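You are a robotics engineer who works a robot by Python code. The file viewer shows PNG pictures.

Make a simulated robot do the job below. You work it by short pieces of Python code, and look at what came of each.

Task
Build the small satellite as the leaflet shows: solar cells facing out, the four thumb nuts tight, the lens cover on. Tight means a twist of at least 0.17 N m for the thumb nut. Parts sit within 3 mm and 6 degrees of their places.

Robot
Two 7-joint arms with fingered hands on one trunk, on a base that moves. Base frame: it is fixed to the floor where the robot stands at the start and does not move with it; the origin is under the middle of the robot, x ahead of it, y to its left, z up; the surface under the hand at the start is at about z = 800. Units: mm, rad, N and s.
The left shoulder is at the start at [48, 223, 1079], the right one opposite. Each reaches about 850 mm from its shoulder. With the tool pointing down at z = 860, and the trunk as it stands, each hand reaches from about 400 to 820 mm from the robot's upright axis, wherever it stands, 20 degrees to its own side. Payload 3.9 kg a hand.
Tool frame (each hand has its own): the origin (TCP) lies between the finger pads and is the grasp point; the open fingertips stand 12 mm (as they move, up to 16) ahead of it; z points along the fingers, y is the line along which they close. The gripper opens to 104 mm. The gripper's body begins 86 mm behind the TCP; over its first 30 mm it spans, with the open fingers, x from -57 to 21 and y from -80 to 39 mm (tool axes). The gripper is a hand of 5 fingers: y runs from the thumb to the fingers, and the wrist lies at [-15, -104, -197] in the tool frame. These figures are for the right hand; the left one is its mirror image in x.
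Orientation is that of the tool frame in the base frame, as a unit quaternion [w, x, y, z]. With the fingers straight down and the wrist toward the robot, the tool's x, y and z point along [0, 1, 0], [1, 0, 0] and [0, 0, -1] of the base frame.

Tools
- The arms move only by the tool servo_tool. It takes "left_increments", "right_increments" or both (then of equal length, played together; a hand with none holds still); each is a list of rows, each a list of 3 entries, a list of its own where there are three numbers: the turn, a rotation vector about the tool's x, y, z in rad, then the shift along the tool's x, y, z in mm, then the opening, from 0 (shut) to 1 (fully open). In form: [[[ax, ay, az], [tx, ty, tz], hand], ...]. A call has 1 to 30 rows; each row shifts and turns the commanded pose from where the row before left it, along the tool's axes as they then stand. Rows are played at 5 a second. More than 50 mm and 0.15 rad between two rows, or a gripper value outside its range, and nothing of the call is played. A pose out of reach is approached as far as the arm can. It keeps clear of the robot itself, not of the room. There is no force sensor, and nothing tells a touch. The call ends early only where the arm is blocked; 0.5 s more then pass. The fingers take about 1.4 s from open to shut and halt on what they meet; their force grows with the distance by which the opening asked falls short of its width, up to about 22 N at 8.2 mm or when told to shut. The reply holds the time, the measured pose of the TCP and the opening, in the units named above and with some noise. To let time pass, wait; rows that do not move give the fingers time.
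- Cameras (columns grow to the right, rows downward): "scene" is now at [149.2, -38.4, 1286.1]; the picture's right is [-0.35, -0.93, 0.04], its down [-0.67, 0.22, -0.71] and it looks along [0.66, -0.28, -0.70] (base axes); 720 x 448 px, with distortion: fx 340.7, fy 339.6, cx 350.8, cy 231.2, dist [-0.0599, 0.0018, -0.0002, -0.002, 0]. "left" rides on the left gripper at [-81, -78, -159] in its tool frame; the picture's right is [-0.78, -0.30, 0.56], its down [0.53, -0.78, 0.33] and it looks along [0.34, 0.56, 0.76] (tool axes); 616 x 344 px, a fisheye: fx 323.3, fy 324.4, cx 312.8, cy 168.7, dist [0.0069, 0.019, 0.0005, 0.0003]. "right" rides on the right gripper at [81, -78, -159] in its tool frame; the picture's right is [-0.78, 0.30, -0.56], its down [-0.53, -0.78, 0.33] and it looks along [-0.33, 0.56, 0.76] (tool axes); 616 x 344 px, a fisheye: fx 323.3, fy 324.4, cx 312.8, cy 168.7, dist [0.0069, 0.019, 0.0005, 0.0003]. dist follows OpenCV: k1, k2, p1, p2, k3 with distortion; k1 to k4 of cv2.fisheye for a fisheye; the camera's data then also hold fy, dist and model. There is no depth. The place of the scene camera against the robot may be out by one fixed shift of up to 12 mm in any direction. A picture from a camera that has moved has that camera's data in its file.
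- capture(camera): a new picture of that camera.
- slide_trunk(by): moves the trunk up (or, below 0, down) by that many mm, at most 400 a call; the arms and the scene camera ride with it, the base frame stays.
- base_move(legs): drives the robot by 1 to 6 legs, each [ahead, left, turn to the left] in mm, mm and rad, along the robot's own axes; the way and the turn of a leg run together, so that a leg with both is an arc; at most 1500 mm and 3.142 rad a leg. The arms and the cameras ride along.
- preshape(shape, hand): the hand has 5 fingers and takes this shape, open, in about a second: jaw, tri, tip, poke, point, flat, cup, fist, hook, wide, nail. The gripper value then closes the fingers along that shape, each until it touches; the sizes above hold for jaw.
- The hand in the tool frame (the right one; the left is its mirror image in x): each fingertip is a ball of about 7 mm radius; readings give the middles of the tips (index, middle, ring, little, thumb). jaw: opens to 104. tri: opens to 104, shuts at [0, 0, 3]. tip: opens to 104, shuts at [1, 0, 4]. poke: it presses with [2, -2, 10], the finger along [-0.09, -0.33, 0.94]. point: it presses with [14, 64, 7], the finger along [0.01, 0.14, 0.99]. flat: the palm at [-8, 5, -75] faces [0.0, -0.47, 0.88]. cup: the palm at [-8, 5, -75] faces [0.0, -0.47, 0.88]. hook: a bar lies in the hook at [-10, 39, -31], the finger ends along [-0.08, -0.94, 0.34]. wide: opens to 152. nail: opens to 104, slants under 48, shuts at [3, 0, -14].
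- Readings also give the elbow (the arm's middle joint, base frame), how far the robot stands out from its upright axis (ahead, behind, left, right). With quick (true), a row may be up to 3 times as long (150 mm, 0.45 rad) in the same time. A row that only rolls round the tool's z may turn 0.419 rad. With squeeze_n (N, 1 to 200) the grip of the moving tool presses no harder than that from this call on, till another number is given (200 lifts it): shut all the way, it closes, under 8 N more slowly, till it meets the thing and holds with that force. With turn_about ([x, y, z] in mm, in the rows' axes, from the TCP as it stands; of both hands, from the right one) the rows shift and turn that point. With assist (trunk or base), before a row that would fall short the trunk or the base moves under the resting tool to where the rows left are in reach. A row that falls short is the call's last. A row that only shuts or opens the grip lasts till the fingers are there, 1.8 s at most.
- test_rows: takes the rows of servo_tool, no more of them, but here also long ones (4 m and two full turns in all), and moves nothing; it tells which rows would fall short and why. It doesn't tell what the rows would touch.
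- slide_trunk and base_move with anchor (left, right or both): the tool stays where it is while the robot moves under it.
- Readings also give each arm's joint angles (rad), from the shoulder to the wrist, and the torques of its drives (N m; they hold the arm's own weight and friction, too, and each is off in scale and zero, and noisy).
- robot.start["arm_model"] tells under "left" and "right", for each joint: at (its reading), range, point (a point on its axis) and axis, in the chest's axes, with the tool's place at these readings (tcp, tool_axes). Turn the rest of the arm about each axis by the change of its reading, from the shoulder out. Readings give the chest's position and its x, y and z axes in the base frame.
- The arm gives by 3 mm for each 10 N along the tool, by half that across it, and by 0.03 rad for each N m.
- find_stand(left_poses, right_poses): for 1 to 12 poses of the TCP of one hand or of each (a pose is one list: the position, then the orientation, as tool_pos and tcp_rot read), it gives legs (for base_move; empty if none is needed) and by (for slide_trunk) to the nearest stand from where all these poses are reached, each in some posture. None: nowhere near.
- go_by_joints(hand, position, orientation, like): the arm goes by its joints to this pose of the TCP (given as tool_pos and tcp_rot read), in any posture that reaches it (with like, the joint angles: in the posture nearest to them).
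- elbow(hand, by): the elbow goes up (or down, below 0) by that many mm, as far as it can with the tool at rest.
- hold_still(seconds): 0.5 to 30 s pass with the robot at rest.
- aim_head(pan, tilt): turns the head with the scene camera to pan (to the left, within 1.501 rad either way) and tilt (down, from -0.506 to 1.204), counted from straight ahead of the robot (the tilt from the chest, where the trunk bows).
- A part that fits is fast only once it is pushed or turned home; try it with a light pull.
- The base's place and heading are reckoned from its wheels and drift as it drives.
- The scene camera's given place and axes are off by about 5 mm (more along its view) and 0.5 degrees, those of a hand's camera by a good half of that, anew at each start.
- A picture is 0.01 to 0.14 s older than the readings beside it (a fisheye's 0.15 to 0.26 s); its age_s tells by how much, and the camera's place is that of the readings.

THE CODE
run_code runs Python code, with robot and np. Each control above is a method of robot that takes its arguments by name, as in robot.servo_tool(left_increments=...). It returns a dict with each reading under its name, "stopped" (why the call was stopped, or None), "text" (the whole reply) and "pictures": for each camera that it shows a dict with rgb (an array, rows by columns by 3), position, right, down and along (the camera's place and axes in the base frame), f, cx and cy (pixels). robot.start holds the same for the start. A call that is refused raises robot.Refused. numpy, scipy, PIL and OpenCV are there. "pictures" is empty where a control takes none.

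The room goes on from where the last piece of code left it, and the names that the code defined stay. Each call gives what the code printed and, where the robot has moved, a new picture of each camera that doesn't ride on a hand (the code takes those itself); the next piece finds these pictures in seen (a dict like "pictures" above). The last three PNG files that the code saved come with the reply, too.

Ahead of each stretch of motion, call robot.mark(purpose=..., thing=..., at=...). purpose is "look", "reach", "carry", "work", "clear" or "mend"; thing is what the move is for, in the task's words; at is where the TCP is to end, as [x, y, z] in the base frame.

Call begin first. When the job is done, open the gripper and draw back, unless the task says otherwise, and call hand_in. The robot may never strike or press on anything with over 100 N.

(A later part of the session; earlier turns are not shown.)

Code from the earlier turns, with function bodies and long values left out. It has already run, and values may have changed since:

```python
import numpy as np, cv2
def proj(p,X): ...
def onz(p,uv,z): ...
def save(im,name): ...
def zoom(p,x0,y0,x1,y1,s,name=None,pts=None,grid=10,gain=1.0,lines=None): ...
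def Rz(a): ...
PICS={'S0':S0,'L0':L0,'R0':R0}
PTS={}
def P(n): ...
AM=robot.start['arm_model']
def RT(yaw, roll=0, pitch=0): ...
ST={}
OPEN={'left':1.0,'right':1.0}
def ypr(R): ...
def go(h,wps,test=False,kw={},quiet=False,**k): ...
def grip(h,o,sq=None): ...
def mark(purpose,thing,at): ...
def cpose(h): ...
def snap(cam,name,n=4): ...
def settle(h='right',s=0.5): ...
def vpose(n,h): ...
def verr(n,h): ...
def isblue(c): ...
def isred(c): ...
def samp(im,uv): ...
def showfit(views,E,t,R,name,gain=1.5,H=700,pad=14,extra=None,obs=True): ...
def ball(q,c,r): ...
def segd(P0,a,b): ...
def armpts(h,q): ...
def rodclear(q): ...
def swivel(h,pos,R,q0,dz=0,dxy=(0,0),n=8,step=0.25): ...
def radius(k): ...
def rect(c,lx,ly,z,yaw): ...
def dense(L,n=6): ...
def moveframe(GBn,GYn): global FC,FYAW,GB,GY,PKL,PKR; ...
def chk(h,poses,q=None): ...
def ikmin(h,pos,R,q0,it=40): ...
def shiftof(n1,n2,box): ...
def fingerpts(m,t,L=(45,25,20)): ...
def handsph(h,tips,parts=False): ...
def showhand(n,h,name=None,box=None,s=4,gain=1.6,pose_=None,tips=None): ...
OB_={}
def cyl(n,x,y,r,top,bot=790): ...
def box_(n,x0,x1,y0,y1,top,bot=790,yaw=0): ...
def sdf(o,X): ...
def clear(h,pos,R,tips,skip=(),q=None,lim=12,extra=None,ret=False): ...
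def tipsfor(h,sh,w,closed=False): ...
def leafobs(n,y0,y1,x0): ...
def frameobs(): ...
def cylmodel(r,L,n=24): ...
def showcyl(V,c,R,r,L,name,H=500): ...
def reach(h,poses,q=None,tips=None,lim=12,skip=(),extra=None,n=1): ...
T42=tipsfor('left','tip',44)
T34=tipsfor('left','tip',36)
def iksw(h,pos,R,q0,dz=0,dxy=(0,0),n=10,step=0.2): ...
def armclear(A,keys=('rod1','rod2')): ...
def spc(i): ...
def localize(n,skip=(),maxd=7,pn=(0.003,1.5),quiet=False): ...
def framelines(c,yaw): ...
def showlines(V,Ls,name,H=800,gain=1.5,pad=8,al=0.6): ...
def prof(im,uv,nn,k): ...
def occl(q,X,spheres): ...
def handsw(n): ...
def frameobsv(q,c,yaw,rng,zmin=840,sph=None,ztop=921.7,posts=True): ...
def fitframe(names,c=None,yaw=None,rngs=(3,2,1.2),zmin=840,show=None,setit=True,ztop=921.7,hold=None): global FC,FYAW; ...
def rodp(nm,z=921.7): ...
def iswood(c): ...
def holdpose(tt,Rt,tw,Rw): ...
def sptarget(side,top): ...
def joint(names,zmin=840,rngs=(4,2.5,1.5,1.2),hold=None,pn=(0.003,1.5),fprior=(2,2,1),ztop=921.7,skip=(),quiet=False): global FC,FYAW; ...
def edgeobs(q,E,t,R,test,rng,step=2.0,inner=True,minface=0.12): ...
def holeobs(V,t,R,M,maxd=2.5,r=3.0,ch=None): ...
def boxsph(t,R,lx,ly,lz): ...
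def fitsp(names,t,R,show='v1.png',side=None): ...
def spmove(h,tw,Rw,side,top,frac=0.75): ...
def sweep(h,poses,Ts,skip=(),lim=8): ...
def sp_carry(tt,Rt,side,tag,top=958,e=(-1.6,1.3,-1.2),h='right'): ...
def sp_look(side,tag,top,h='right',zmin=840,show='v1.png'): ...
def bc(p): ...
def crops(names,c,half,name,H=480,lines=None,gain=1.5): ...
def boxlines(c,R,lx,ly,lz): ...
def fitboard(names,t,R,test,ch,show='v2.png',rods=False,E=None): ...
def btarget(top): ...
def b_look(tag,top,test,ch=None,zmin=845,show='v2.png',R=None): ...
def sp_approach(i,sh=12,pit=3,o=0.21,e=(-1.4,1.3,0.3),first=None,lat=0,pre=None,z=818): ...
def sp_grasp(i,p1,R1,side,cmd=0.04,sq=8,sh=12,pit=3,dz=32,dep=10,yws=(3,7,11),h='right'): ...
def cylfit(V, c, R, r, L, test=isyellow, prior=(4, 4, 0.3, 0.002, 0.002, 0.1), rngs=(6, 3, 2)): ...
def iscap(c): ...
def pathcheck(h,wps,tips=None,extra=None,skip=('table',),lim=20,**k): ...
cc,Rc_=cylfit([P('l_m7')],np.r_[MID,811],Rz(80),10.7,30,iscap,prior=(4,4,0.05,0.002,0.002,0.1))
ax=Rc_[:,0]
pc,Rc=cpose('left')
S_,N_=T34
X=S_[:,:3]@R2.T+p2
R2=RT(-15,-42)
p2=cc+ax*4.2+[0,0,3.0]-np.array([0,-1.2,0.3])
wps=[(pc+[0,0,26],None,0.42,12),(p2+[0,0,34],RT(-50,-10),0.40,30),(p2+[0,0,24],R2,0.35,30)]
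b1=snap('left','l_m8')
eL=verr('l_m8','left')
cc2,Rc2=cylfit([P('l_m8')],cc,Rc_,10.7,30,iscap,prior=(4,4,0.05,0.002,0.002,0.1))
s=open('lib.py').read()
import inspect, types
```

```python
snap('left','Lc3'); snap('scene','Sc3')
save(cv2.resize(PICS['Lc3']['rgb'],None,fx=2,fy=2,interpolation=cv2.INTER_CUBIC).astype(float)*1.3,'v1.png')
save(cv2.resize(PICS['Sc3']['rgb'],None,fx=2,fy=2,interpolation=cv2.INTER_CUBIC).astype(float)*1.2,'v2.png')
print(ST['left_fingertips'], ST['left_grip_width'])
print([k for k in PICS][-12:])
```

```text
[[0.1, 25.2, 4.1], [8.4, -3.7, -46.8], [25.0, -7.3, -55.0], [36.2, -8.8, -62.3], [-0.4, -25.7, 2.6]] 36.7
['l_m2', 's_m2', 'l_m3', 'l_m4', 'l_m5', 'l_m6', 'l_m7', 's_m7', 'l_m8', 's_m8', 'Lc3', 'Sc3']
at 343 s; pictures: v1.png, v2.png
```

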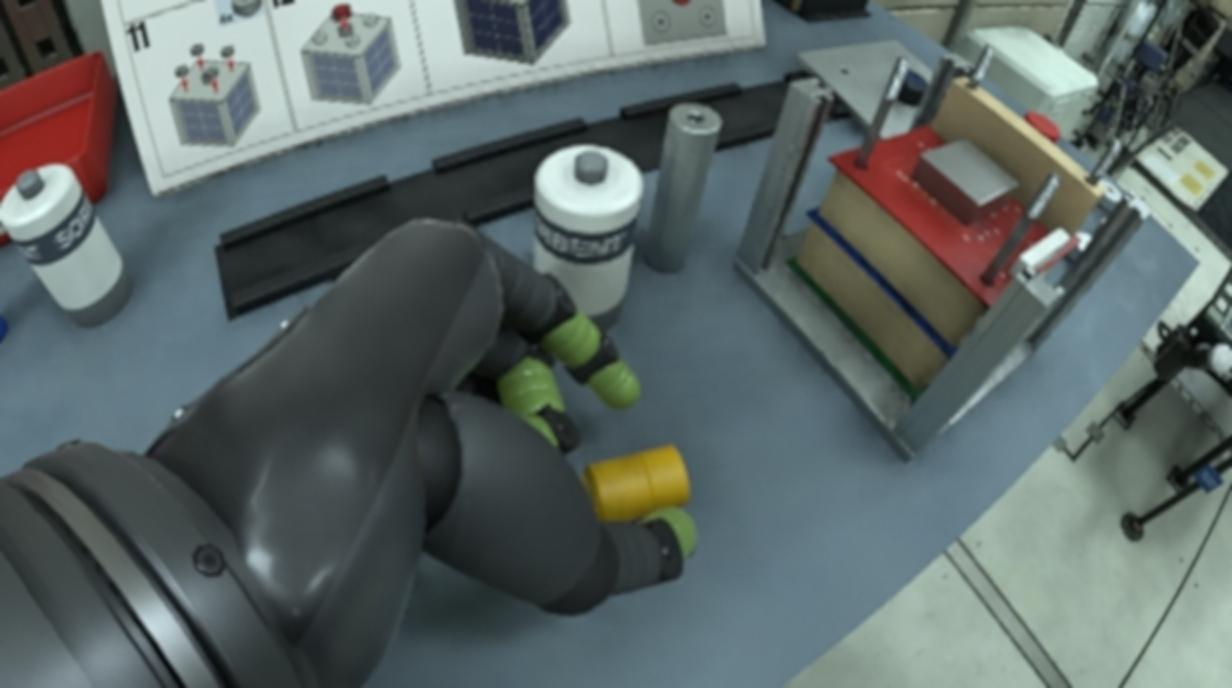

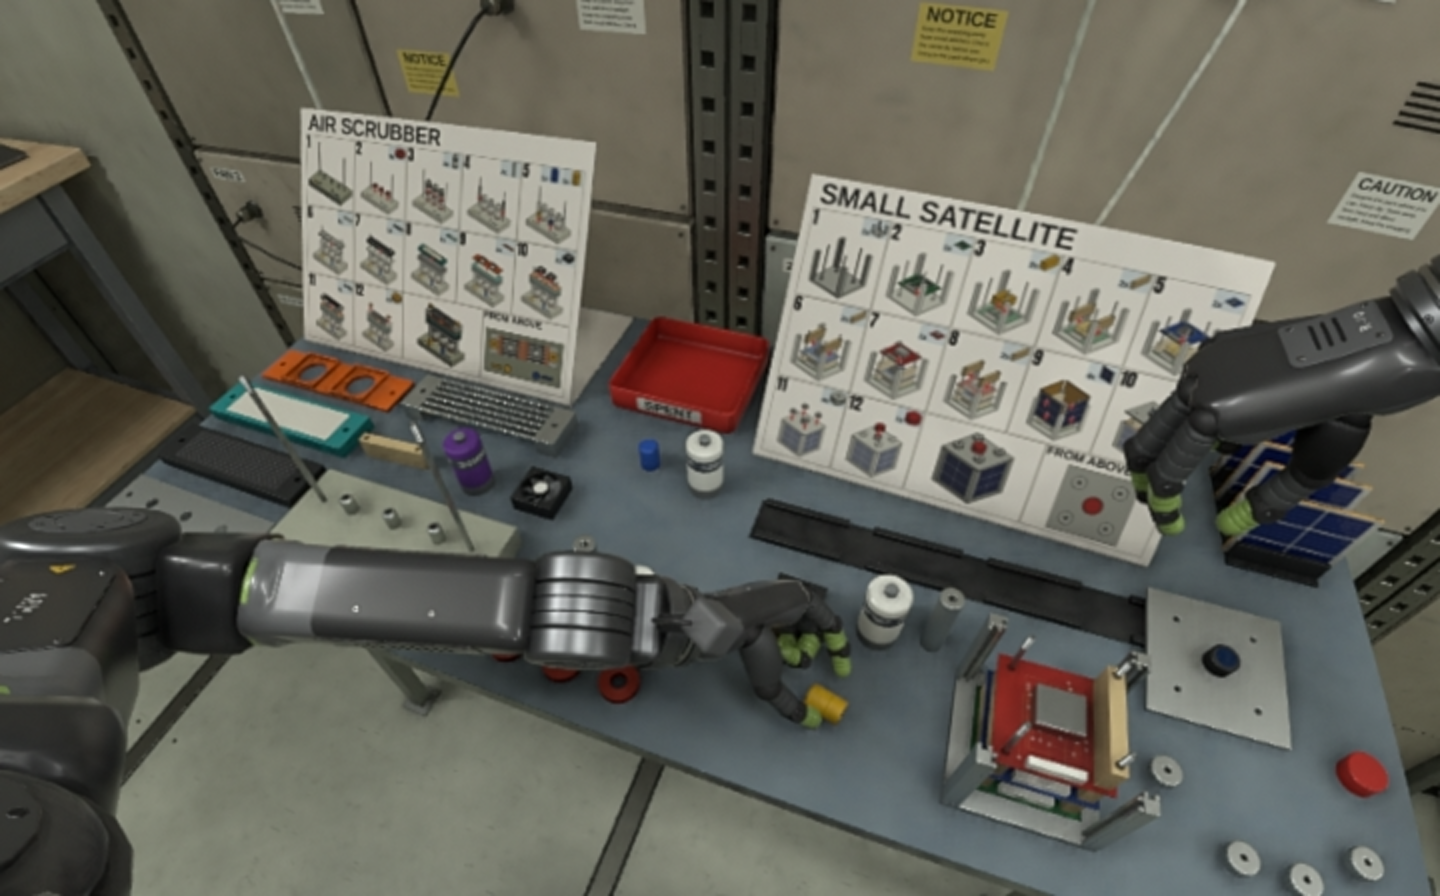

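```python
axis=np.array([0.25,0.97,0]); axis/=np.linalg.norm(axis)
p2=cc2+axis*4.2+[0,0,3.0]-eL
print(p2)
print(pathcheck('left',[(p2,R2,0.35,20)],tips=tipsfor('left','tip',36),skip=(),lim=12))
print([ (R2@np.array(t)+p2+eL).round(1) for t in [[0,17.7,4],[0,-17.7,2.7]]], cc2)
```

```text
[ 404.14 -334.72  813.16]
3 rows; margin 0.36 err 0.0 end elbow [ 221.  103. 1012.] q [ 0.7   0.91 -1.37  2.1   0.48 -0.51  1.43] {'table': (3.5, 'indextip', [404.0, -335.0, 813.0]), 'fan1': (11.5, 'little', [404.0, -335.0, 813.0])}
{'table': (3.5, 'indextip', [404.0, -335.0, 813.0]), 'fan1': (11.5, 'little', [404.0, -335.0, 813.0])}
[array([ 420.2, -343. ,  811. ]), array([ 386.2, -333. ,  812. ])] [ 402.71 -339.94  811.  ]
at 343 s; pictures: none, as the robot has not moved
```

```python
mark('mend','yellow cap that was knocked over',p2)
go('left',[(p2,R2,0.33,14)])
grip('left',0.1,5)
snap('left','l_n1'); snap('scene','s_n1')
a=zoom(PICS['l_n1'],240,150,400,310,5,gain=1.5); b=zoom(PICS['s_n1'],370,300,450,380,10,gain=1.4)
save(np.hstack([a,b]),'v1.png')
```

```text
left t 344.5 pos [ 405.89 -337.14  814.2 ] ypr [-15.04 -42.21  -0.14] w 35.6 meas-cmd [ 1.75 -2.42  1.04] [-0.23 -0.05  0.06] stopped None q [0.695, 0.899, -1.361, 2.089, 0.476, -0.497, 1.422]
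left t 345.6 pos [ 405.79 -336.94  814.4 ] ypr [-14.92 -42.18  -0.1 ] w 19.6 meas-cmd [ 1.65 -2.22  1.24] [-0.2  -0.02  0.15] stopped None q [0.695, 0.899, -1.36, 2.091, 0.476, -0.499, 1.422]
[[-0.5, 16.1, 3.9], [8.1, -4.3, -52.1], [25.6, -7.3, -59.9], [36.7, -8.5, -66.2], [0.2, -16.6, 2.8]]
at 346 s; pictures: scene, v1.png
```

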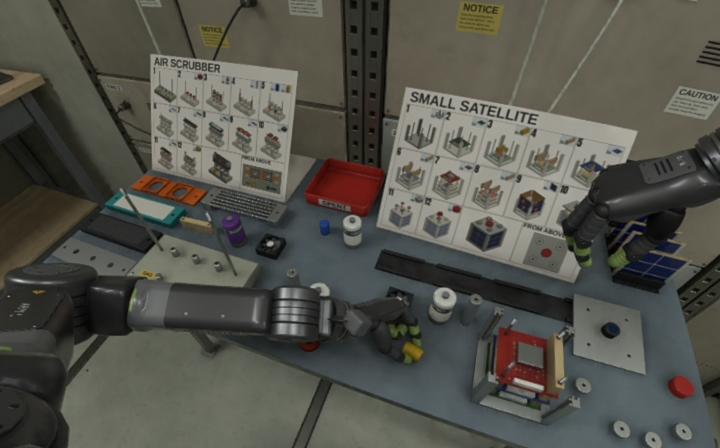

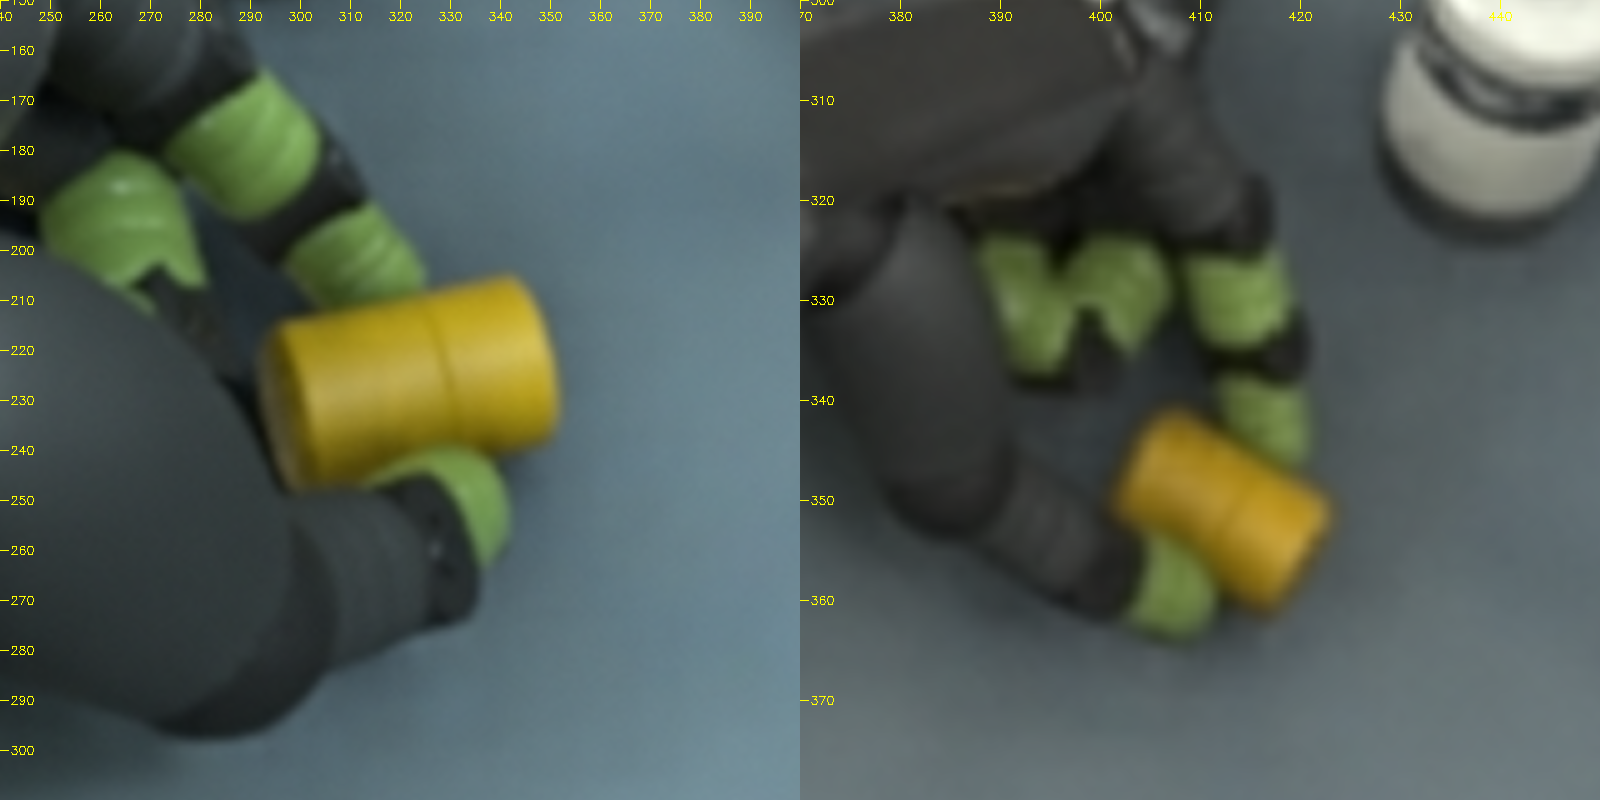

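```python
for n in ('l_n1','s_n1'): localize(n)
eL=verr('l_n1','left')
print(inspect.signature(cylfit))
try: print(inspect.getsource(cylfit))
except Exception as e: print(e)
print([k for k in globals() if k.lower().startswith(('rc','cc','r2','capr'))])
```

```text
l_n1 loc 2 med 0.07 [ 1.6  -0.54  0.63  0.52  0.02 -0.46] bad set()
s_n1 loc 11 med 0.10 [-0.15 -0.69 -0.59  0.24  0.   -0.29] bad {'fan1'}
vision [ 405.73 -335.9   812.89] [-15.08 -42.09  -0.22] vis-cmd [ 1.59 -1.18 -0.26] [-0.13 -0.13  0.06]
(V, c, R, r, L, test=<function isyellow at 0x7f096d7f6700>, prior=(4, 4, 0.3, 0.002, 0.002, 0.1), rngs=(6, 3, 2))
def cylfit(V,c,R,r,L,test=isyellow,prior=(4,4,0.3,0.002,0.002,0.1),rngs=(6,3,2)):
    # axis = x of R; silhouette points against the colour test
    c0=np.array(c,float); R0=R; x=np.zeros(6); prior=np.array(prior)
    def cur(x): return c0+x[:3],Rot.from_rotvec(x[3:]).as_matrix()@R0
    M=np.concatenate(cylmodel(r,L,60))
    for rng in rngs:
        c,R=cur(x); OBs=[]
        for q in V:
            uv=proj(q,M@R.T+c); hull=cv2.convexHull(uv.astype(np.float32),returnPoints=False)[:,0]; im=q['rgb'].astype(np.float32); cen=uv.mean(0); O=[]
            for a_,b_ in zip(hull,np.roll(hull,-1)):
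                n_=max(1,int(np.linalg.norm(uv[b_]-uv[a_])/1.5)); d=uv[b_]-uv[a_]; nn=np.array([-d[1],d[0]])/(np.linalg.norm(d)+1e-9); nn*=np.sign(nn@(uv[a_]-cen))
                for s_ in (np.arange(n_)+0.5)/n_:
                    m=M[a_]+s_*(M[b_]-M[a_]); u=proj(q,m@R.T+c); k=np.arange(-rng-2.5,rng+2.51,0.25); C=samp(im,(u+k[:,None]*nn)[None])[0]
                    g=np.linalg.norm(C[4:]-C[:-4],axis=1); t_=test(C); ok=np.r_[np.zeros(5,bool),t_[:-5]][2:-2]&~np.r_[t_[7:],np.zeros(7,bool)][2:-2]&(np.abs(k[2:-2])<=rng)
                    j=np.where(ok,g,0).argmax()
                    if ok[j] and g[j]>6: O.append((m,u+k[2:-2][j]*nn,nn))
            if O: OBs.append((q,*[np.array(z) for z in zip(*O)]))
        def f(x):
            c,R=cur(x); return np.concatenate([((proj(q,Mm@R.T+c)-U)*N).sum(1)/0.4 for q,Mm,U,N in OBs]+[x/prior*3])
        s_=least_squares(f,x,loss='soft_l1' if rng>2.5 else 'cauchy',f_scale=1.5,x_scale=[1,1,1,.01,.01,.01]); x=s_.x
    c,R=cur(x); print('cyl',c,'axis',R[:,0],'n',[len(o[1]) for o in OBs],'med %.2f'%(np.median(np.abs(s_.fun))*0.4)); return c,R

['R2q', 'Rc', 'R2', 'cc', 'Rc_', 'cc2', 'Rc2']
at 346 s; pictures: none, as the robot has not moved
```

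```python
V=[P('l_n1'),P('s_n1')]
cc3,Rc3=cylfit(V,cc2,Rc2,10.75,30,test=iscap,prior=(4,4,2,0.05,0.05,0.1))
showcyl(V,cc3,Rc3,10.75,30,'v1.png')
pv,Rv=vpose('l_n1','left')
ct=Rv.T@(cc3-pv); at=Rv.T@Rc3[:,0]
print('in tool',ct,at)
q=np.array(ST['left_joint angles'])
for yaw in (-20,-6,5,15):
  for roll in (42,47):
    R=RT(yaw,roll); p=np.array([616,-35,815.])-R@ct
    print(yaw,roll,'axis',R@at,p)
```

```text
cyl [ 404.09 -339.42  810.89] axis [ 0.27  0.96 -0.01] n [112, 84] med 0.42
in tool [-1.49 -0.69  4.04] [ 0.75  0.01 -0.67]
-20 42 axis [0.05 0.1  0.99] [616.1  -36.74 819.  ]
-20 47 axis [0.02 0.02 1.  ] [615.98 -37.06 818.85]
-6 42 axis [0.03 0.11 0.99] [616.52 -36.66 819.  ]
-6 47 axis [0.02 0.02 1.  ] [616.48 -37.   818.85]
5 42 axis [0.   0.11 0.99] [616.82 -36.53 819.  ]
5 47 axis [0.01 0.02 1.  ] [616.85 -36.87 818.85]
15 42 axis [-0.01  0.11  0.99] [617.08 -36.37 819.  ]
15 47 axis [0.01 0.02 1.  ] [617.17 -36.7  818.85]
at 346 s; pictures: v1.png
```

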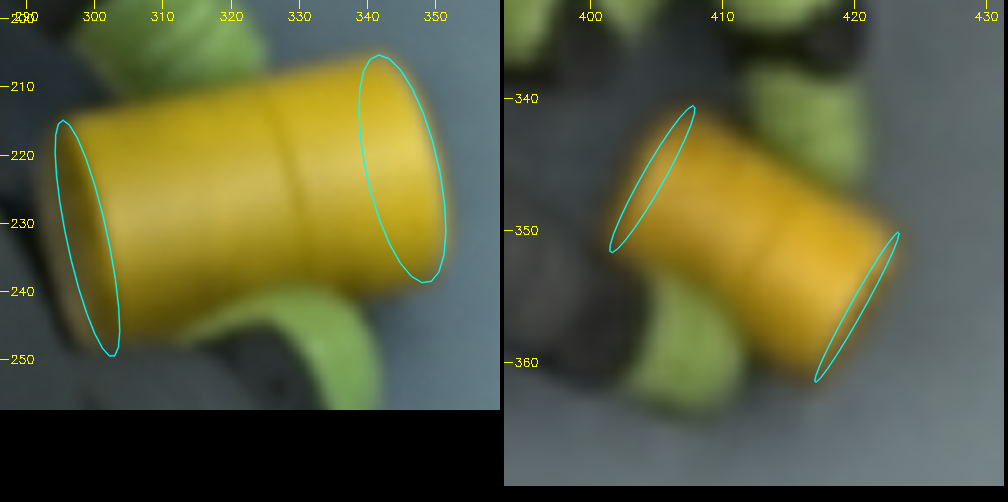

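```python
T=handsph('left',ST['left_fingertips'])
q=np.array(ST['left_joint angles'])
for tgt,yaw,roll in [((616,-35),-6,42),((616,-35),-6,46),((616,-35),-20,44),((616,-35),-30,44),((610,-30),-15,45)]:
    R=RT(yaw,roll); p=np.array([*tgt,815.])-R@ct
    print(tgt,yaw,roll,clear('left',p,R,T,lim=25))
    for qq,m,el,A in iksw('left',p,R,q):
        if m>0.05: print('   el',el.round(),'m %.2f'%m,[c for c in clear('left',p,R,T,q=qq,lim=45) if c[2]=='arm'])
```

```text
(616, -35) -6 42 [(8.8, 'table', 'indextip'), (13.2, 'bottle0', 'palm'), (17.4, 'bluecap', 'index'), (24.1, 'bottletop0', 'palm')]
   el [221. -58. 895.] m 0.68 [(26.2, 'bottletop1', 'arm'), (27.0, 'bottle1', 'arm'), (35.8, 'tube1', 'arm')]
   el [228. -32. 908.] m 0.66 [(33.0, 'bottletop1', 'arm'), (34.1, 'bottle1', 'arm'), (38.3, 'tube1', 'arm')]
   el [235.  -8. 923.] m 0.63 [(40.0, 'bottletop1', 'arm'), (41.2, 'bottle1', 'arm'), (42.4, 'tube1', 'arm')]
   el [244.  13. 941.] m 0.62 []
   el [253.  30. 959.] m 0.61 []
   el [263.  44. 979.] m 0.60 [(37.5, 'rod1', 'arm')]
   el [273.  54. 999.] m 0.60 [(29.8, 'rod1', 'arm')]
   el [ 283.   62. 1019.] m 0.61 [(23.3, 'rod1', 'arm')]
   el [ 293.   67. 1039.] m 0.62 [(18.7, 'rod1', 'arm')]
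   el [ 302.   69. 1059.] m 0.64 [(17.2, 'rod1', 'arm')]
   el [ 312.   69. 1079.] m 0.66 [(19.0, 'rod1', 'arm')]
   el [ 322.   67. 1099.] m 0.68 [(23.7, 'rod1', 'arm')]
   el [ 332.   62. 1119.] m 0.64 [(31.0, 'rod1', 'arm')]
   el [ 342.   55. 1139.] m 0.50 [(40.4, 'rod1', 'arm')]
   el [ 351.   45. 1160.] m 0.36 []
   el [ 361.   31. 1180.] m 0.23 []
   el [ 371.   14. 1199.] m 0.09 []
(616, -35) -6 46 [(6.1, 'bottle0', 'palm'), (8.8, 'table', 'indextip'), (14.9, 'bluecap', 'index'), (18.1, 'bottletop0', 'palm')]
   el [220. -65. 893.] m 0.66 [(15.8, 'bottletop1', 'arm'), (17.8, 'bottle1', 'arm'), (31.8, 'tube1', 'arm')]
   el [227. -38. 905.] m 0.66 [(21.8, 'bottletop1', 'arm'), (24.1, 'bottle1', 'arm'), (32.9, 'tube1', 'arm')]
   el [235. -14. 920.] m 0.63 [(28.4, 'bottletop1', 'arm'), (30.9, 'bottle1', 'arm'), (35.9, 'tube1', 'arm')]
   el [245.   6. 937.] m 0.60 [(35.3, 'bottletop1', 'arm'), (37.0, 'bottle1', 'arm'), (40.3, 'tube1', 'arm')]
   el [255.  23. 955.] m 0.59 [(40.5, 'bottletop1', 'arm'), (42.9, 'bottle1', 'arm')]
   el [265.  37. 975.] m 0.57 [(44.0, 'rod1', 'arm')]
   el [275.  47. 994.] m 0.57 [(36.1, 'rod1', 'arm')]
   el [ 286.   54. 1014.] m 0.57 [(28.4, 'rod1', 'arm')]
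   el [ 296.   59. 1034.] m 0.58 [(22.2, 'rod1', 'arm')]
   el [ 306.   62. 1054.] m 0.59 [(19.3, 'rod1', 'arm')]
   el [ 317.   61. 1074.] m 0.60 [(20.1, 'rod1', 'arm')]
   el [ 327.   59. 1094.] m 0.62 [(24.6, 'rod1', 'arm')]
   el [ 337.   54. 1114.] m 0.63 [(32.2, 'rod1', 'arm')]
   el [ 347.   46. 1134.] m 0.49 [(42.0, 'rod1', 'arm')]
   el [ 357.   35. 1155.] m 0.35 []
   el [ 367.   21. 1174.] m 0.22 []
   el [ 376.    4. 1193.] m 0.09 []
(616, -35) -20 44 [(0.4, 'bottle1', 'cam'), (7.5, 'bluecap', 'index'), (8.8, 'table', 'indextip'), (14.4, 'bottletop1', 'cam'), (17.5, 'bottle0', 'palm')]
   el [195. -37. 891.] m 0.75 [(39.0, 'tube1', 'arm')]
   el [201.  -9. 905.] m 0.81 []
   el [208.  16. 922.] m 0.81 []
   el [217.  37. 941.] m 0.81 []
   el [226.  54. 960.] m 0.80 [(41.6, 'rod1', 'arm')]
   el [236.  68. 981.] m 0.80 [(34.8, 'rod1', 'arm')]
   el [ 246.   78. 1001.] m 0.81 [(29.1, 'rod1', 'arm')]
   el [ 256.   85. 1020.] m 0.81 [(24.3, 'rod1', 'arm')]
   el [ 266.   90. 1040.] m 0.81 [(19.4, 'rod1', 'arm')]
   el [ 276.   93. 1059.] m 0.81 [(16.1, 'rod1', 'arm')]
   el [ 286.   94. 1077.] m 0.81 [(15.1, 'rod1', 'arm')]
   el [ 296.   92. 1096.] m 0.81 [(16.2, 'rod1', 'arm')]
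   el [ 307.   88. 1115.] m 0.67 [(19.6, 'rod1', 'arm')]
   el [ 317.   82. 1134.] m 0.52 [(25.0, 'rod1', 'arm')]
   el [ 328.   74. 1154.] m 0.38 [(31.3, 'rod1', 'arm')]
   el [ 339.   62. 1173.] m 0.24 [(39.2, 'rod1', 'arm')]
   el [ 351.   47. 1193.] m 0.11 []
(616, -35) -30 44 [(-23.1, 'bottle1', 'cam'), (-9.1, 'bottletop1', 'cam'), (2.3, 'bluecap', 'index'), (8.8, 'table', 'indextip'), (8.8, 'tube1', 'cam'), (20.9, 'bottle0', 'palm')]
   el [181. -10. 897.] m 0.77 []
   el [186.  17. 913.] m 0.77 []
   el [193.  40. 931.] m 0.77 [(41.3, 'rod1', 'arm')]
   el [201.  60. 951.] m 0.77 [(35.6, 'rod1', 'arm')]
   el [211.  75. 971.] m 0.77 [(30.5, 'rod1', 'arm')]
   el [220.  88. 991.] m 0.77 [(25.4, 'rod1', 'arm')]
   el [ 229.   97. 1010.] m 0.77 [(21.0, 'rod1', 'arm')]
   el [ 239.  104. 1029.] m 0.77 [(17.2, 'rod1', 'arm')]
   el [ 248.  108. 1047.] m 0.77 [(14.1, 'rod1', 'arm')]
   el [ 258.  110. 1065.] m 0.77 [(11.6, 'rod1', 'arm')]
   el [ 267.  111. 1082.] m 0.77 [(10.1, 'rod1', 'arm')]
   el [ 277.  110. 1100.] m 0.77 [(9.9, 'rod1', 'arm')]
   el [ 287.  107. 1117.] m 0.68 [(10.9, 'rod1', 'arm')]
   el [ 297.  102. 1135.] m 0.53 [(13.3, 'rod1', 'arm')]
   el [ 308.   95. 1153.] m 0.39 [(17.1, 'rod1', 'arm')]
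   el [ 320.   85. 1171.] m 0.26 [(22.2, 'rod1', 'arm')]
   el [ 331.   72. 1190.] m 0.12 [(28.6, 'rod1', 'arm')]
(610, -30) -15 45 [(8.1, 'bluecap', 'index'), (8.8, 'table', 'indextip'), (9.7, 'bottle1', 'cam'), (19.5, 'bottle0', 'palm'), (23.7, 'bottletop1', 'cam'), (24.4, 'fan2', 'thumbtip')]
   el [197. -43. 890.] m 0.73 [(36.9, 'tube1', 'arm')]
   el [203. -15. 903.] m 0.77 [(39.1, 'tube1', 'arm')]
   el [211.  10. 920.] m 0.75 [(42.1, 'tube1', 'arm')]
   el [220.  31. 938.] m 0.73 []
   el [230.  48. 958.] m 0.72 []
   el [240.  62. 978.] m 0.72 [(40.0, 'rod1', 'arm')]
   el [251.  72. 998.] m 0.72 [(33.2, 'rod1', 'arm')]
   el [ 261.   80. 1017.] m 0.72 [(27.2, 'rod1', 'arm')]
   el [ 271.   85. 1037.] m 0.72 [(22.2, 'rod1', 'arm')]
   el [ 282.   87. 1056.] m 0.73 [(18.7, 'rod1', 'arm')]
   el [ 292.   88. 1075.] m 0.74 [(17.6, 'rod1', 'arm')]
   el [ 302.   86. 1094.] m 0.76 [(18.7, 'rod1', 'arm')]
   el [ 313.   82. 1114.] m 0.66 [(22.3, 'rod1', 'arm')]
   el [ 323.   76. 1133.] m 0.52 [(28.0, 'rod1', 'arm')]
   el [ 334.   67. 1153.] m 0.38 [(35.7, 'rod1', 'arm')]
   el [ 345.   54. 1173.] m 0.24 [(44.9, 'rod1', 'arm')]
   el [ 356.   38. 1192.] m 0.11 []
at 346 s; pictures: none, as the robot has not moved
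```

```python
Rd=RT(-5,42); pd=np.array([613,-32,815.])-Rd@ct
p0,R0=cpose('left')
held_=np.array([[*(ct+at*s_),12.5] for s_ in(-8,0,8)])
wps=[(p0+[0,0,25],R0,None,14),(p0+[-3,25,125],RT(-13,-25),None,34),(np.array([540,-110,955.]),RT(-7,25),None,44),(pd+[0,0,95],Rd,None,36),(pd+[0,0,22],Rd,None,24)]
pathcheck('left',wps,tips=T,extra=held_,lim=30,w=0.15)
pathcheck('left',wps[:4],tips=T,extra=held_,lim=30,w=0.15)
```

```text
19 rows; margin 0.09 err 0.0 end elbow [ 312.   75. 1092.] q [ 1.24  0.78 -1.65  1.66  0.32 -1.39  0.83] {'fan1': (14.8, 'little', [404.0, -335.0, 817.0]), 'bottle2': (28.2, 'index', [404.0, -335.0, 817.0]), 'bottle1': (28.4, 'palm', [404.0, -335.0, 817.0]), 'rod1': (27.1, 'arm', [614.0, -34.0, 841.0]), 'bottle0': (27.9, 'palm', [614.0, -34.0, 841.0])}
16 rows; margin 0.09 err 0.0 end elbow [ 310.   87. 1123.] q [ 1.36  0.83 -1.59  1.76  0.43 -1.49  0.73] {'fan1': (14.8, 'little', [404.0, -335.0, 817.0]), 'bottle2': (28.2, 'index', [404.0, -335.0, 817.0]), 'bottle1': (28.4, 'palm', [404.0, -335.0, 817.0])}
at 346 s; pictures: none, as the robot has not moved
```

```python
mark('mend','yellow cap back to its place, upright',pd)
go('left',[(p0+[0,0,25],R0,None,14),(p0+[-3,15,75],RT(-14,-33),None,28)],w=0.15)
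snap('left','l_n2')
a=zoom(PICS['l_n1'],240,150,400,310,4,gain=1.5);b=zoom(PICS['l_n2'],240,150,400,310,4,gain=1.5)
save(np.hstack([a,b]),'v1.png')
```

```text
left t 347.3 pos [ 401.59 -320.84  888.  ] ypr [-13.67 -32.96   0.19] w 17.7 meas-cmd [ 0.45 -1.12 -0.16] [0.07 0.15 0.23] stopped None q [0.857, 0.942, -1.306, 2.328, 0.579, -0.864, 1.435]
at 348 s; pictures: scene, v1.png
```

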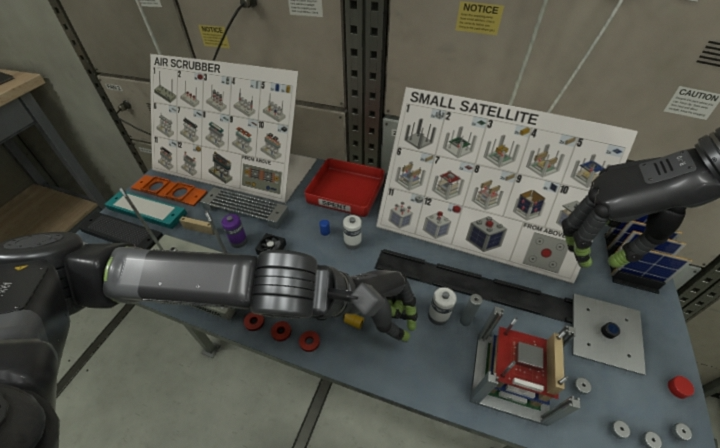

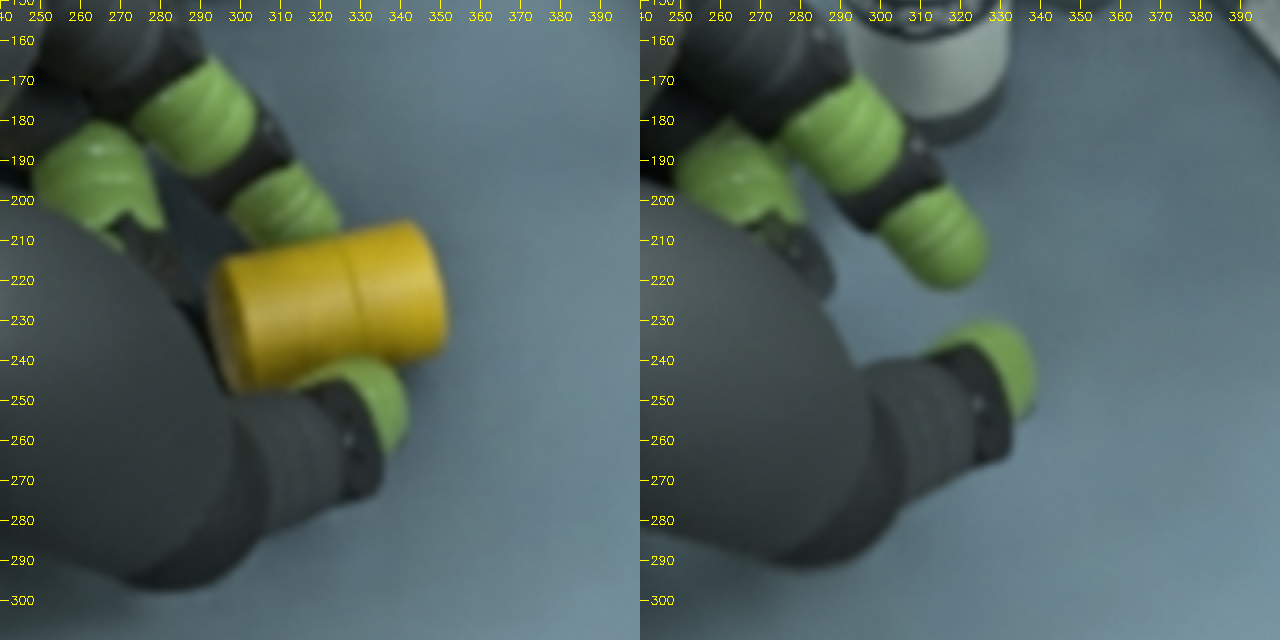

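```python
snap('left','l_n3'); snap('scene','s_n3'); snap('right','r_n3')
for n in ('l_n3','s_n3'): localize(n)
save(cv2.resize(PICS['l_n3']['rgb'],None,fx=2,fy=2,interpolation=cv2.INTER_CUBIC).astype(float)*1.3,'v1.png')
zoom(PICS['s_n3'],220,230,460,380,6,'v2.png',gain=1.4)
save(cv2.resize(PICS['r_n3']['rgb'],None,fx=2,fy=2,interpolation=cv2.INTER_CUBIC).astype(float)*1.3,'v3.png')
print(onz(P('s_n3'),[353,322],811))
```

```text
l_n3 loc 5 med 0.09 [-0.86  5.64 -0.44 -0.23 -0.61 -0.09] bad {'tube2'}
s_n3 loc 10 med 0.09 [-0.08 -0.61 -0.55  0.23 -0.08 -0.32] bad set()
[ 421.36 -226.44  811.  ]
at 348 s; pictures: v1.png, v2.png, v3.png
```

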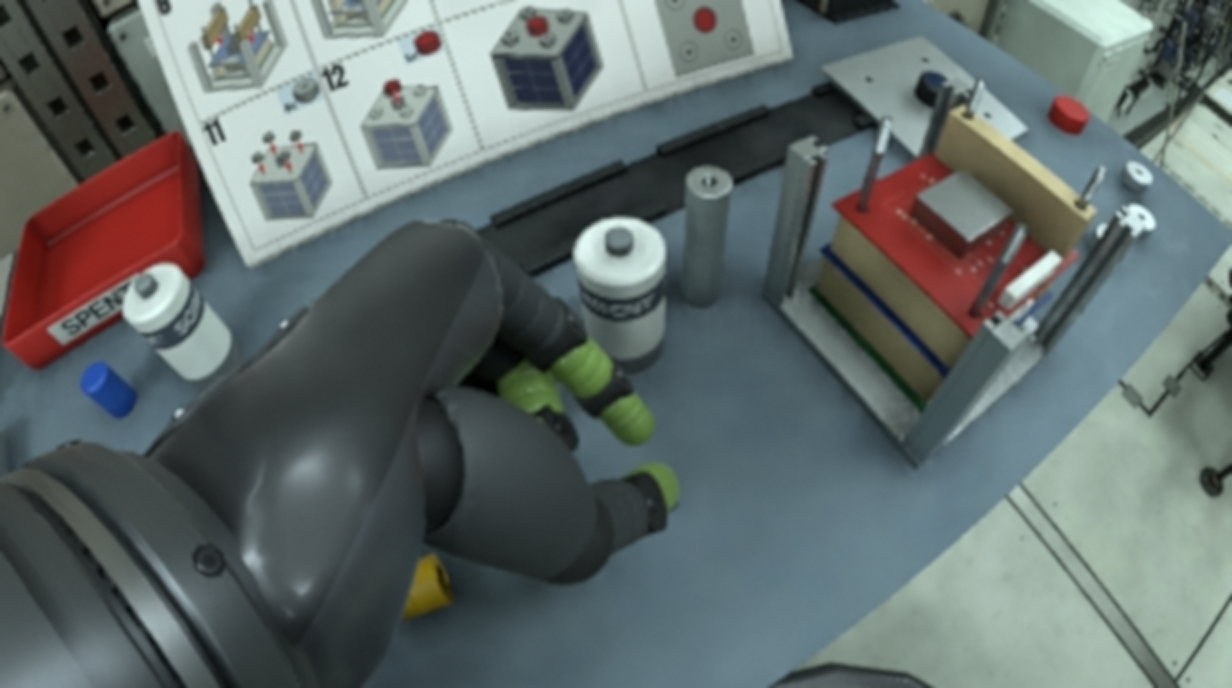

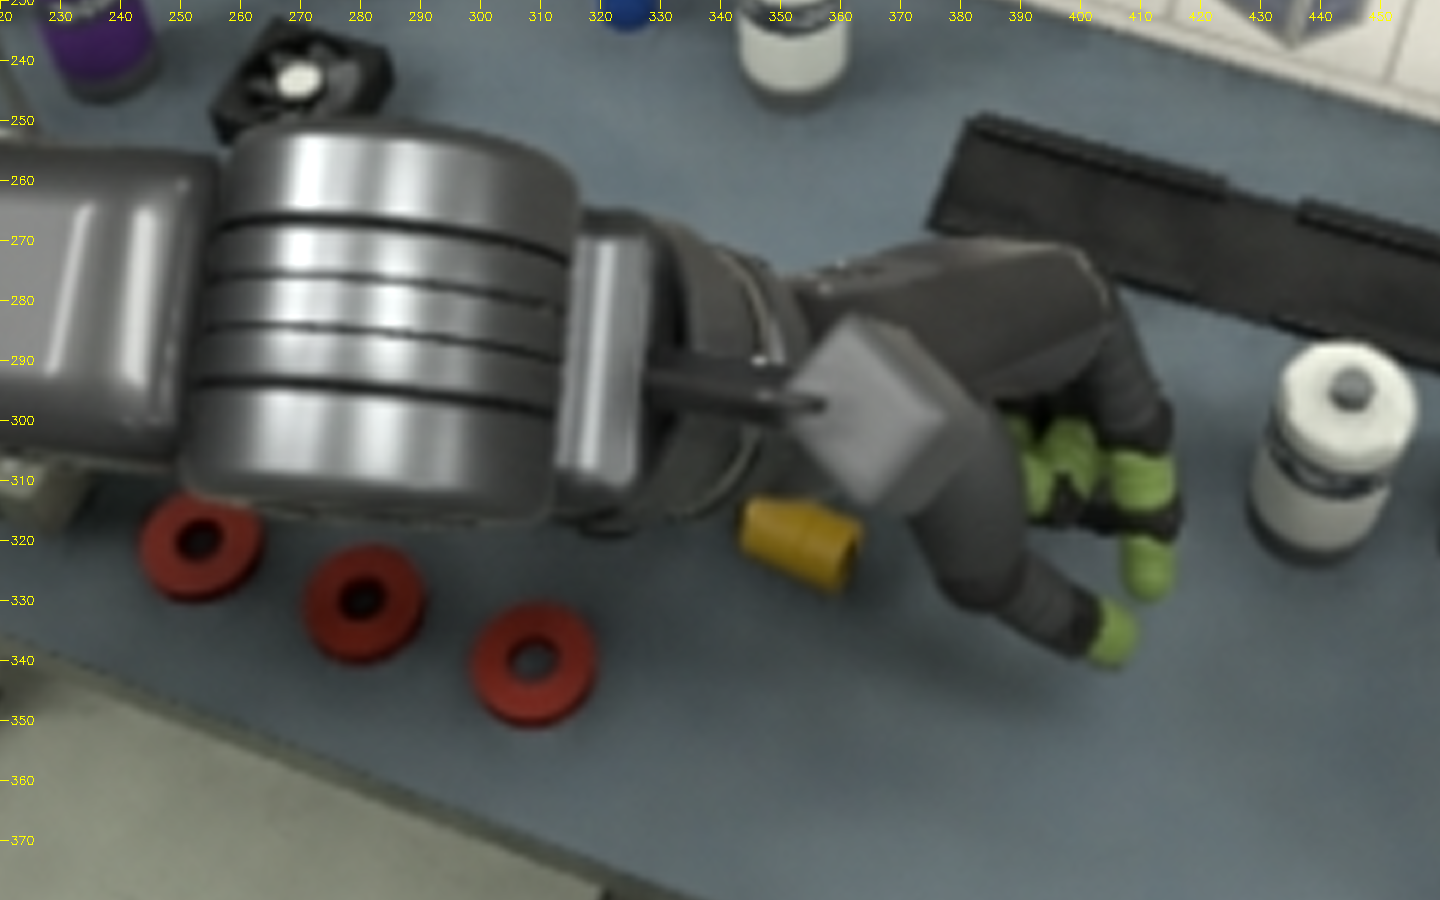

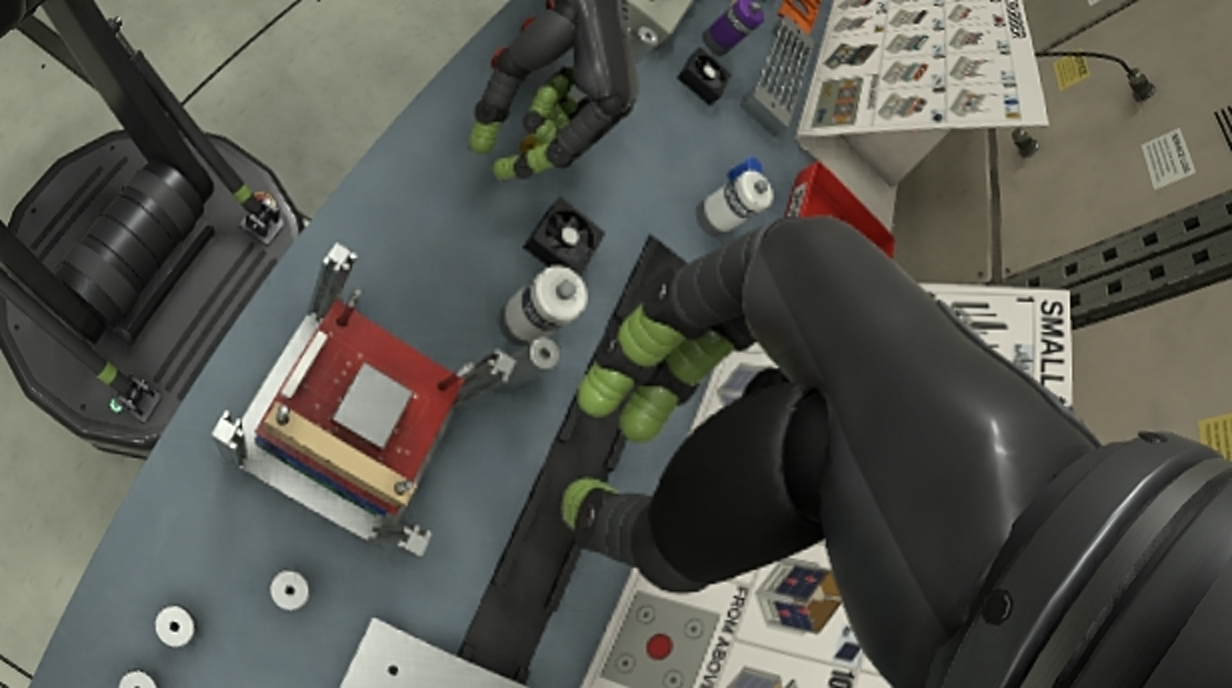

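```python
V=[P('l_n3'),P('s_n3')]
a_=onz(P('s_n3'),[344.5,317],811); b_=onz(P('s_n3'),[360.5,324],811); print(a_,b_)
d_=a_-b_; R_=Rz(np.degrees(np.arctan2(d_[1],d_[0])))
cc4,Rc4=cylfit([P('s_n3')],(a_+b_)/2,R_,10.75,30,test=iscap,prior=(2,2,0.2,0.002,0.002,0.1),rngs=(2,1.5))
showcyl(V,cc4,Rc4,10.75,30,'v1.png')
for nm,uv in (('ring1',[253.5,319.5]),('ring2',[280.5,329.5]),('ring3',[309,339.5])): print(nm,onz(P('s_n3'),uv,806))
print({k:v for k,v in PTS.items() if k.startswith('ring')})
```

```text
[ 425.57 -208.53  811.  ] [ 422.13 -240.41  811.  ]
cyl [ 426.32 -224.63  811.  ] axis [0.07 1.   0.  ] n [81] med 0.50
ring1 [366.81 -51.98 806.  ]
ring2 [ 366.18 -108.24  806.  ]
ring3 [ 366.29 -164.39  806.  ]
{'ring2': array([ 359.27, -107.69,  820.  ]), 'ring3': array([ 364.14, -165.48,  809.08])}
at 348 s; pictures: v1.png
```

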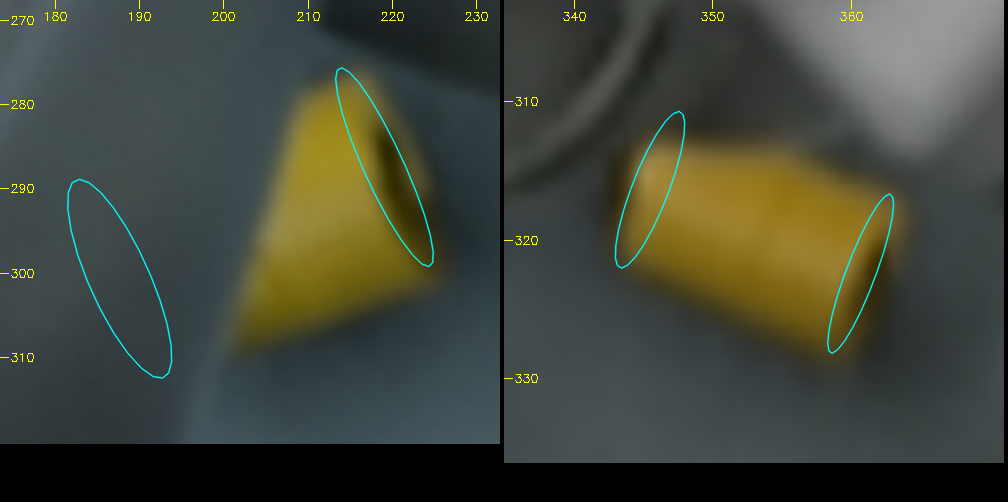

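```python
cc4=np.array([424.8,-224.6,811]); 
for i_,y_ in enumerate((-52,-108.2,-164.4)): cyl('ring%d'%i_,366,y_,19,808)
for h in ('left','right'):
    Tt=tipsfor(h,'tip',34)
    for roll in (-45,-35,-25,-20,-15,-10,-5,0,5,10,15,20,25):
        for pit in (0,):
            R=RT(-5,roll,pit); p=cc4-R@[0,0,3.4]
            print(h,roll,pit,clear(h,p,R,Tt,skip=('table',),lim=15))
```

```text
left -45 0 [(-27.6, 'bottle1', 'littletip'), (-13.6, 'bottletop1', 'littletip'), (0.0, 'tube1', 'palm')]
left -35 0 [(-26.7, 'bottle1', 'littletip'), (-14.7, 'bottletop1', 'palm'), (8.7, 'tube1', 'palm')]
left -25 0 [(-23.8, 'bottle1', 'littletip'), (-11.5, 'bottletop1', 'palm')]
left -20 0 [(-20.1, 'bottle1', 'littletip'), (-8.9, 'bottletop1', 'palm')]
left -15 0 [(-15.6, 'bottle1', 'littletip'), (-8.8, 'bottletop1', 'palm')]
left -10 0 [(-10.6, 'bottle1', 'littletip'), (-3.0, 'bottletop1', 'palm')]
left -5 0 [(-5.2, 'bottle1', 'littletip'), (4.3, 'bottletop1', 'palm')]
left 0 0 [(0.5, 'bottle1', 'littletip'), (11.9, 'bottletop1', 'palm')]
left 5 0 [(5.4, 'bottle1', 'little')]
left 10 0 [(9.6, 'bottle1', 'little')]
left 15 0 [(14.1, 'bottle1', 'little')]
left 20 0 []
left 25 0 []
right -45 0 [(-19.0, 'bottle1', 'palm'), (-14.1, 'bottletop1', 'palm')]
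right -35 0 [(-12.9, 'bottle1', 'palm'), (-12.6, 'bottletop1', 'palm')]
right -25 0 [(-2.9, 'bottle1', 'palm'), (-1.3, 'bottletop1', 'palm')]
right -20 0 [(3.1, 'bottle1', 'palm'), (7.0, 'bottletop1', 'palm')]
right -15 0 [(9.8, 'bottle1', 'palm')]
right -10 0 []
right -5 0 []
right 0 0 []
right 5 0 []
right 10 0 []
right 15 0 []
right 20 0 []
right 25 0 []
at 348 s; pictures: none, as the robot has not moved
```

```python
eL=np.array([1.0,-1.1,0.2])
R4=RT(-4.5,18); p4=cc4-R4@[0,0,3.4]-eL
Tt=tipsfor('left','tip',34)
wps=[(np.array([412,-280,880.]),RT(-8,5),0.33,30),(p4+[0,-3,27],R4,0.33,25)]
pathcheck('left',wps+[(p4,R4,0.33,14)],tips=Tt,lim=25,w=0.145)
R5=RT(-17,18); c5=np.array([408,-312,811.])
for roll,z in ((18,811),(-44,811),(0,822),(46,817.5)):
    R=RT(-17,roll); p=np.r_[c5[:2],z]-R@[0,0,3.4]
    reach('left',[(p,R)],tips=Tt,lim=25)
```

```text
11 rows; margin 0.13 err 0.0 end elbow [ 310.   41. 1031.] q [ 1.03  0.65 -1.64  2.22  0.28 -1.76  1.37] {'bottle1': (15.4, 'little', [424.0, -225.0, 814.0]), 'fan1': (23.3, 'index', [424.0, -225.0, 814.0])}
[ 408. -313.  814.] [-17.  18.   0.] err 0.0 marg 0.23 el [ 334.  -25. 1006.] [(3.3, 'table', 'indextip'), (18.9, 'bottle2', 'index'), (18.9, 'fan1', 'index')]
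[ 409. -310.  813.] [-17. -44.   0.] err 0.0 marg 0.45 el [ 217.  119. 1034.] [(0.1, 'bottle1', 'palm'), (3.9, 'table', 'indextip'), (7.9, 'fan1', 'ring'), (14.1, 'bottletop1', 'palm')]
[ 408. -312.  825.] [-17.   0.   0.] err 0.0 marg 0.25 el [ 301.   37. 1014.] [(14.4, 'table', 'indextip'), (21.3, 'fan1', 'indextip'), (23.7, 'bottle2', 'index')]
[ 407. -314.  820.] [-17.  46.   0.] err 28.9 marg 0.01 el [ 380. -136. 1042.] [(9.7, 'table', 'indextip'), (16.9, 'bottle2', 'index'), (22.5, 'fan1', 'indextip')]
at 348 s; pictures: none, as the robot has not moved
```

```python
print(np.array(AM['left']['range']))
q=np.array(ST['left_joint angles']); rg=np.array(AM['left']['range'])
def chain(h,poses,q,Tt,skip=('table',)):
    out=[]
    for p,R in poses:
        q,e,el=ikmin(h,p,R,q,it=25); c=clear(h,p,R,Tt,q=q,lim=30,skip=skip)
        out.append((e,np.minimum(q-rg[:,0],rg[:,1]-q).min(),c[0] if c else (30,'','')))
    return out,q
for c in [(404,-335),(380,-330),(380,-300),(560,-250),(545,-215),(500,-215)]:
  for yaw in (10,-15,-30,-45,-60):
    ps=[]
    for roll in (-42,-20,0,15,25,35,45):
        R=RT(yaw,roll); ps.append((np.r_[c,811 if roll<-40 else 818]-R@[0,0,3.4],R))
    o,_=chain('left',ps,q,Tt)
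    print(c,yaw,'marg',[round(float(x[1]),2) if x[0]<2 else 'X' for x in o],'clr',min(x[2] for x in o))
```

```text
[[-1.15  2.97]
 [-0.4   2.57]
 [-2.57  2.57]
 [ 0.03  2.51]
 [-2.86  2.86]
 [-2.01  2.01]
 [-3.    3.  ]]
(404, -335) 10 marg [0.26, 0.24, 0.09, 'X', 'X', 'X', 'X'] clr (-9.0, 'postNR', 'cam')
(404, -335) -15 marg [0.41, 0.28, 0.29, 0.19, 0.04, 'X', 'X'] clr (11.2, 'fan1', 'little')
(404, -335) -30 marg [0.54, 0.36, 0.29, 0.3, 0.24, 0.09, 'X'] clr (-1.6, 'fan1', 'little')
(404, -335) -45 marg ['X', 0.46, 0.32, 0.28, 0.28, 0.3, 0.15] clr (-7.9, 'fan1', 'little')
(404, -335) -60 marg ['X', 0.58, 0.38, 0.28, 0.25, 0.24, 0.27] clr (-5.9, 'fan1', 'little')
(380, -330) 10 marg [0.21, 0.17, 0.04, 'X', 'X', 'X', 'X'] clr (-0.1, 'postNL', 'palm')
(380, -330) -15 marg [0.34, 0.21, 0.22, 0.13, 'X', 'X', 'X'] clr (24.9, 'postNL', 'palm')
(380, -330) -30 marg [0.47, 0.28, 0.22, 0.24, 0.17, 0.02, 'X'] clr (15.4, 'bottle1', 'palm')
(380, -330) -45 marg ['X', 0.38, 0.24, 0.21, 0.22, 0.23, 0.08] clr (4.1, 'bottletop1', 'wrist')
(380, -330) -60 marg ['X', 0.49, 0.3, 0.21, 0.18, 0.19, 0.22] clr (2.5, 'fan1', 'little')
(380, -300) 10 marg [0.19, 0.13, 0.09, 'X', 'X', 'X', 'X'] clr (15.7, 'postNL', 'cam')
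(380, -300) -15 marg [0.34, 0.19, 0.17, 0.16, 'X', 'X', 'X'] clr (12.8, 'bottle1', 'palm')
(380, -300) -30 marg [0.47, 0.26, 0.18, 0.18, 0.21, 0.04, 'X'] clr (-4.7, 'bottle1', 'palm')
(380, -300) -45 marg ['X', 0.36, 0.21, 0.16, 0.16, 0.19, 0.12] clr (-11.6, 'bottle1', 'palm')
(380, -300) -60 marg ['X', 0.48, 0.27, 0.17, 0.14, 0.14, 0.17] clr (2.5, 'fan1', 'little')
(560, -250) 10 marg [0.7, 0.64, 0.57, 0.35, 0.24, 0.14, 0.07] clr (-6.4, 'tube2', 'cam')
(560, -250) -15 marg ['X', 0.77, 0.7, 0.7, 0.57, 0.43, 0.31] clr (-30.4, 'bottle0', 'palm')
(560, -250) -30 marg ['X', 0.9, 0.74, 0.67, 0.66, 0.61, 0.47] clr (-28.2, 'bottle0', 'palm')
(560, -250) -45 marg ['X', 1.06, 0.81, 0.68, 0.63, 0.6, 0.6] clr (-16.8, 'bottle0', 'palm')
(560, -250) -60 marg ['X', 0.97, 0.91, 0.73, 0.65, 0.59, 0.56] clr (-5.3, 'bottle0', 'thumb')
(545, -215) 10 marg [0.66, 0.57, 0.6, 0.36, 0.23, 0.13, 0.04] clr (-24.8, 'tube2', 'cam')
(545, -215) -15 marg ['X', 0.72, 0.62, 0.61, 0.57, 0.42, 0.29] clr (-22.8, 'bottle0', 'middle')
(545, -215) -30 marg ['X', 0.85, 0.67, 0.59, 0.57, 0.57, 0.47] clr (-26.8, 'bottle0', 'palm')
(545, -215) -45 marg ['X', 1.0, 0.75, 0.61, 0.55, 0.52, 0.51] clr (-21.8, 'bottle0', 'palm')
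(545, -215) -60 marg ['X', 0.94, 0.85, 0.67, 0.58, 0.52, 0.48] clr (-24.3, 'bottle0', 'thumb')
(500, -215) 10 marg [0.51, 0.42, 0.46, 0.25, 0.12, 0.01, 'X'] clr (-13.1, 'tube1', 'palm')
(500, -215) -15 marg ['X', 0.55, 0.46, 0.45, 0.46, 0.3, 0.16] clr (6.3, 'rod1', 'arm')
(500, -215) -30 marg ['X', 0.67, 0.51, 0.43, 0.42, 0.43, 0.35] clr (2.4, 'bottle0', 'ring')
(500, -215) -45 marg ['X', 0.81, 0.58, 0.45, 0.4, 0.38, 0.38] clr (-16.9, 'bottle0', 'little')
(500, -215) -60 marg ['X', 0.96, 0.67, 0.5, 0.42, 0.37, 0.35] clr (-22.3, 'bottle0', 'palm')
at 348 s; pictures: none, as the robot has not moved
```

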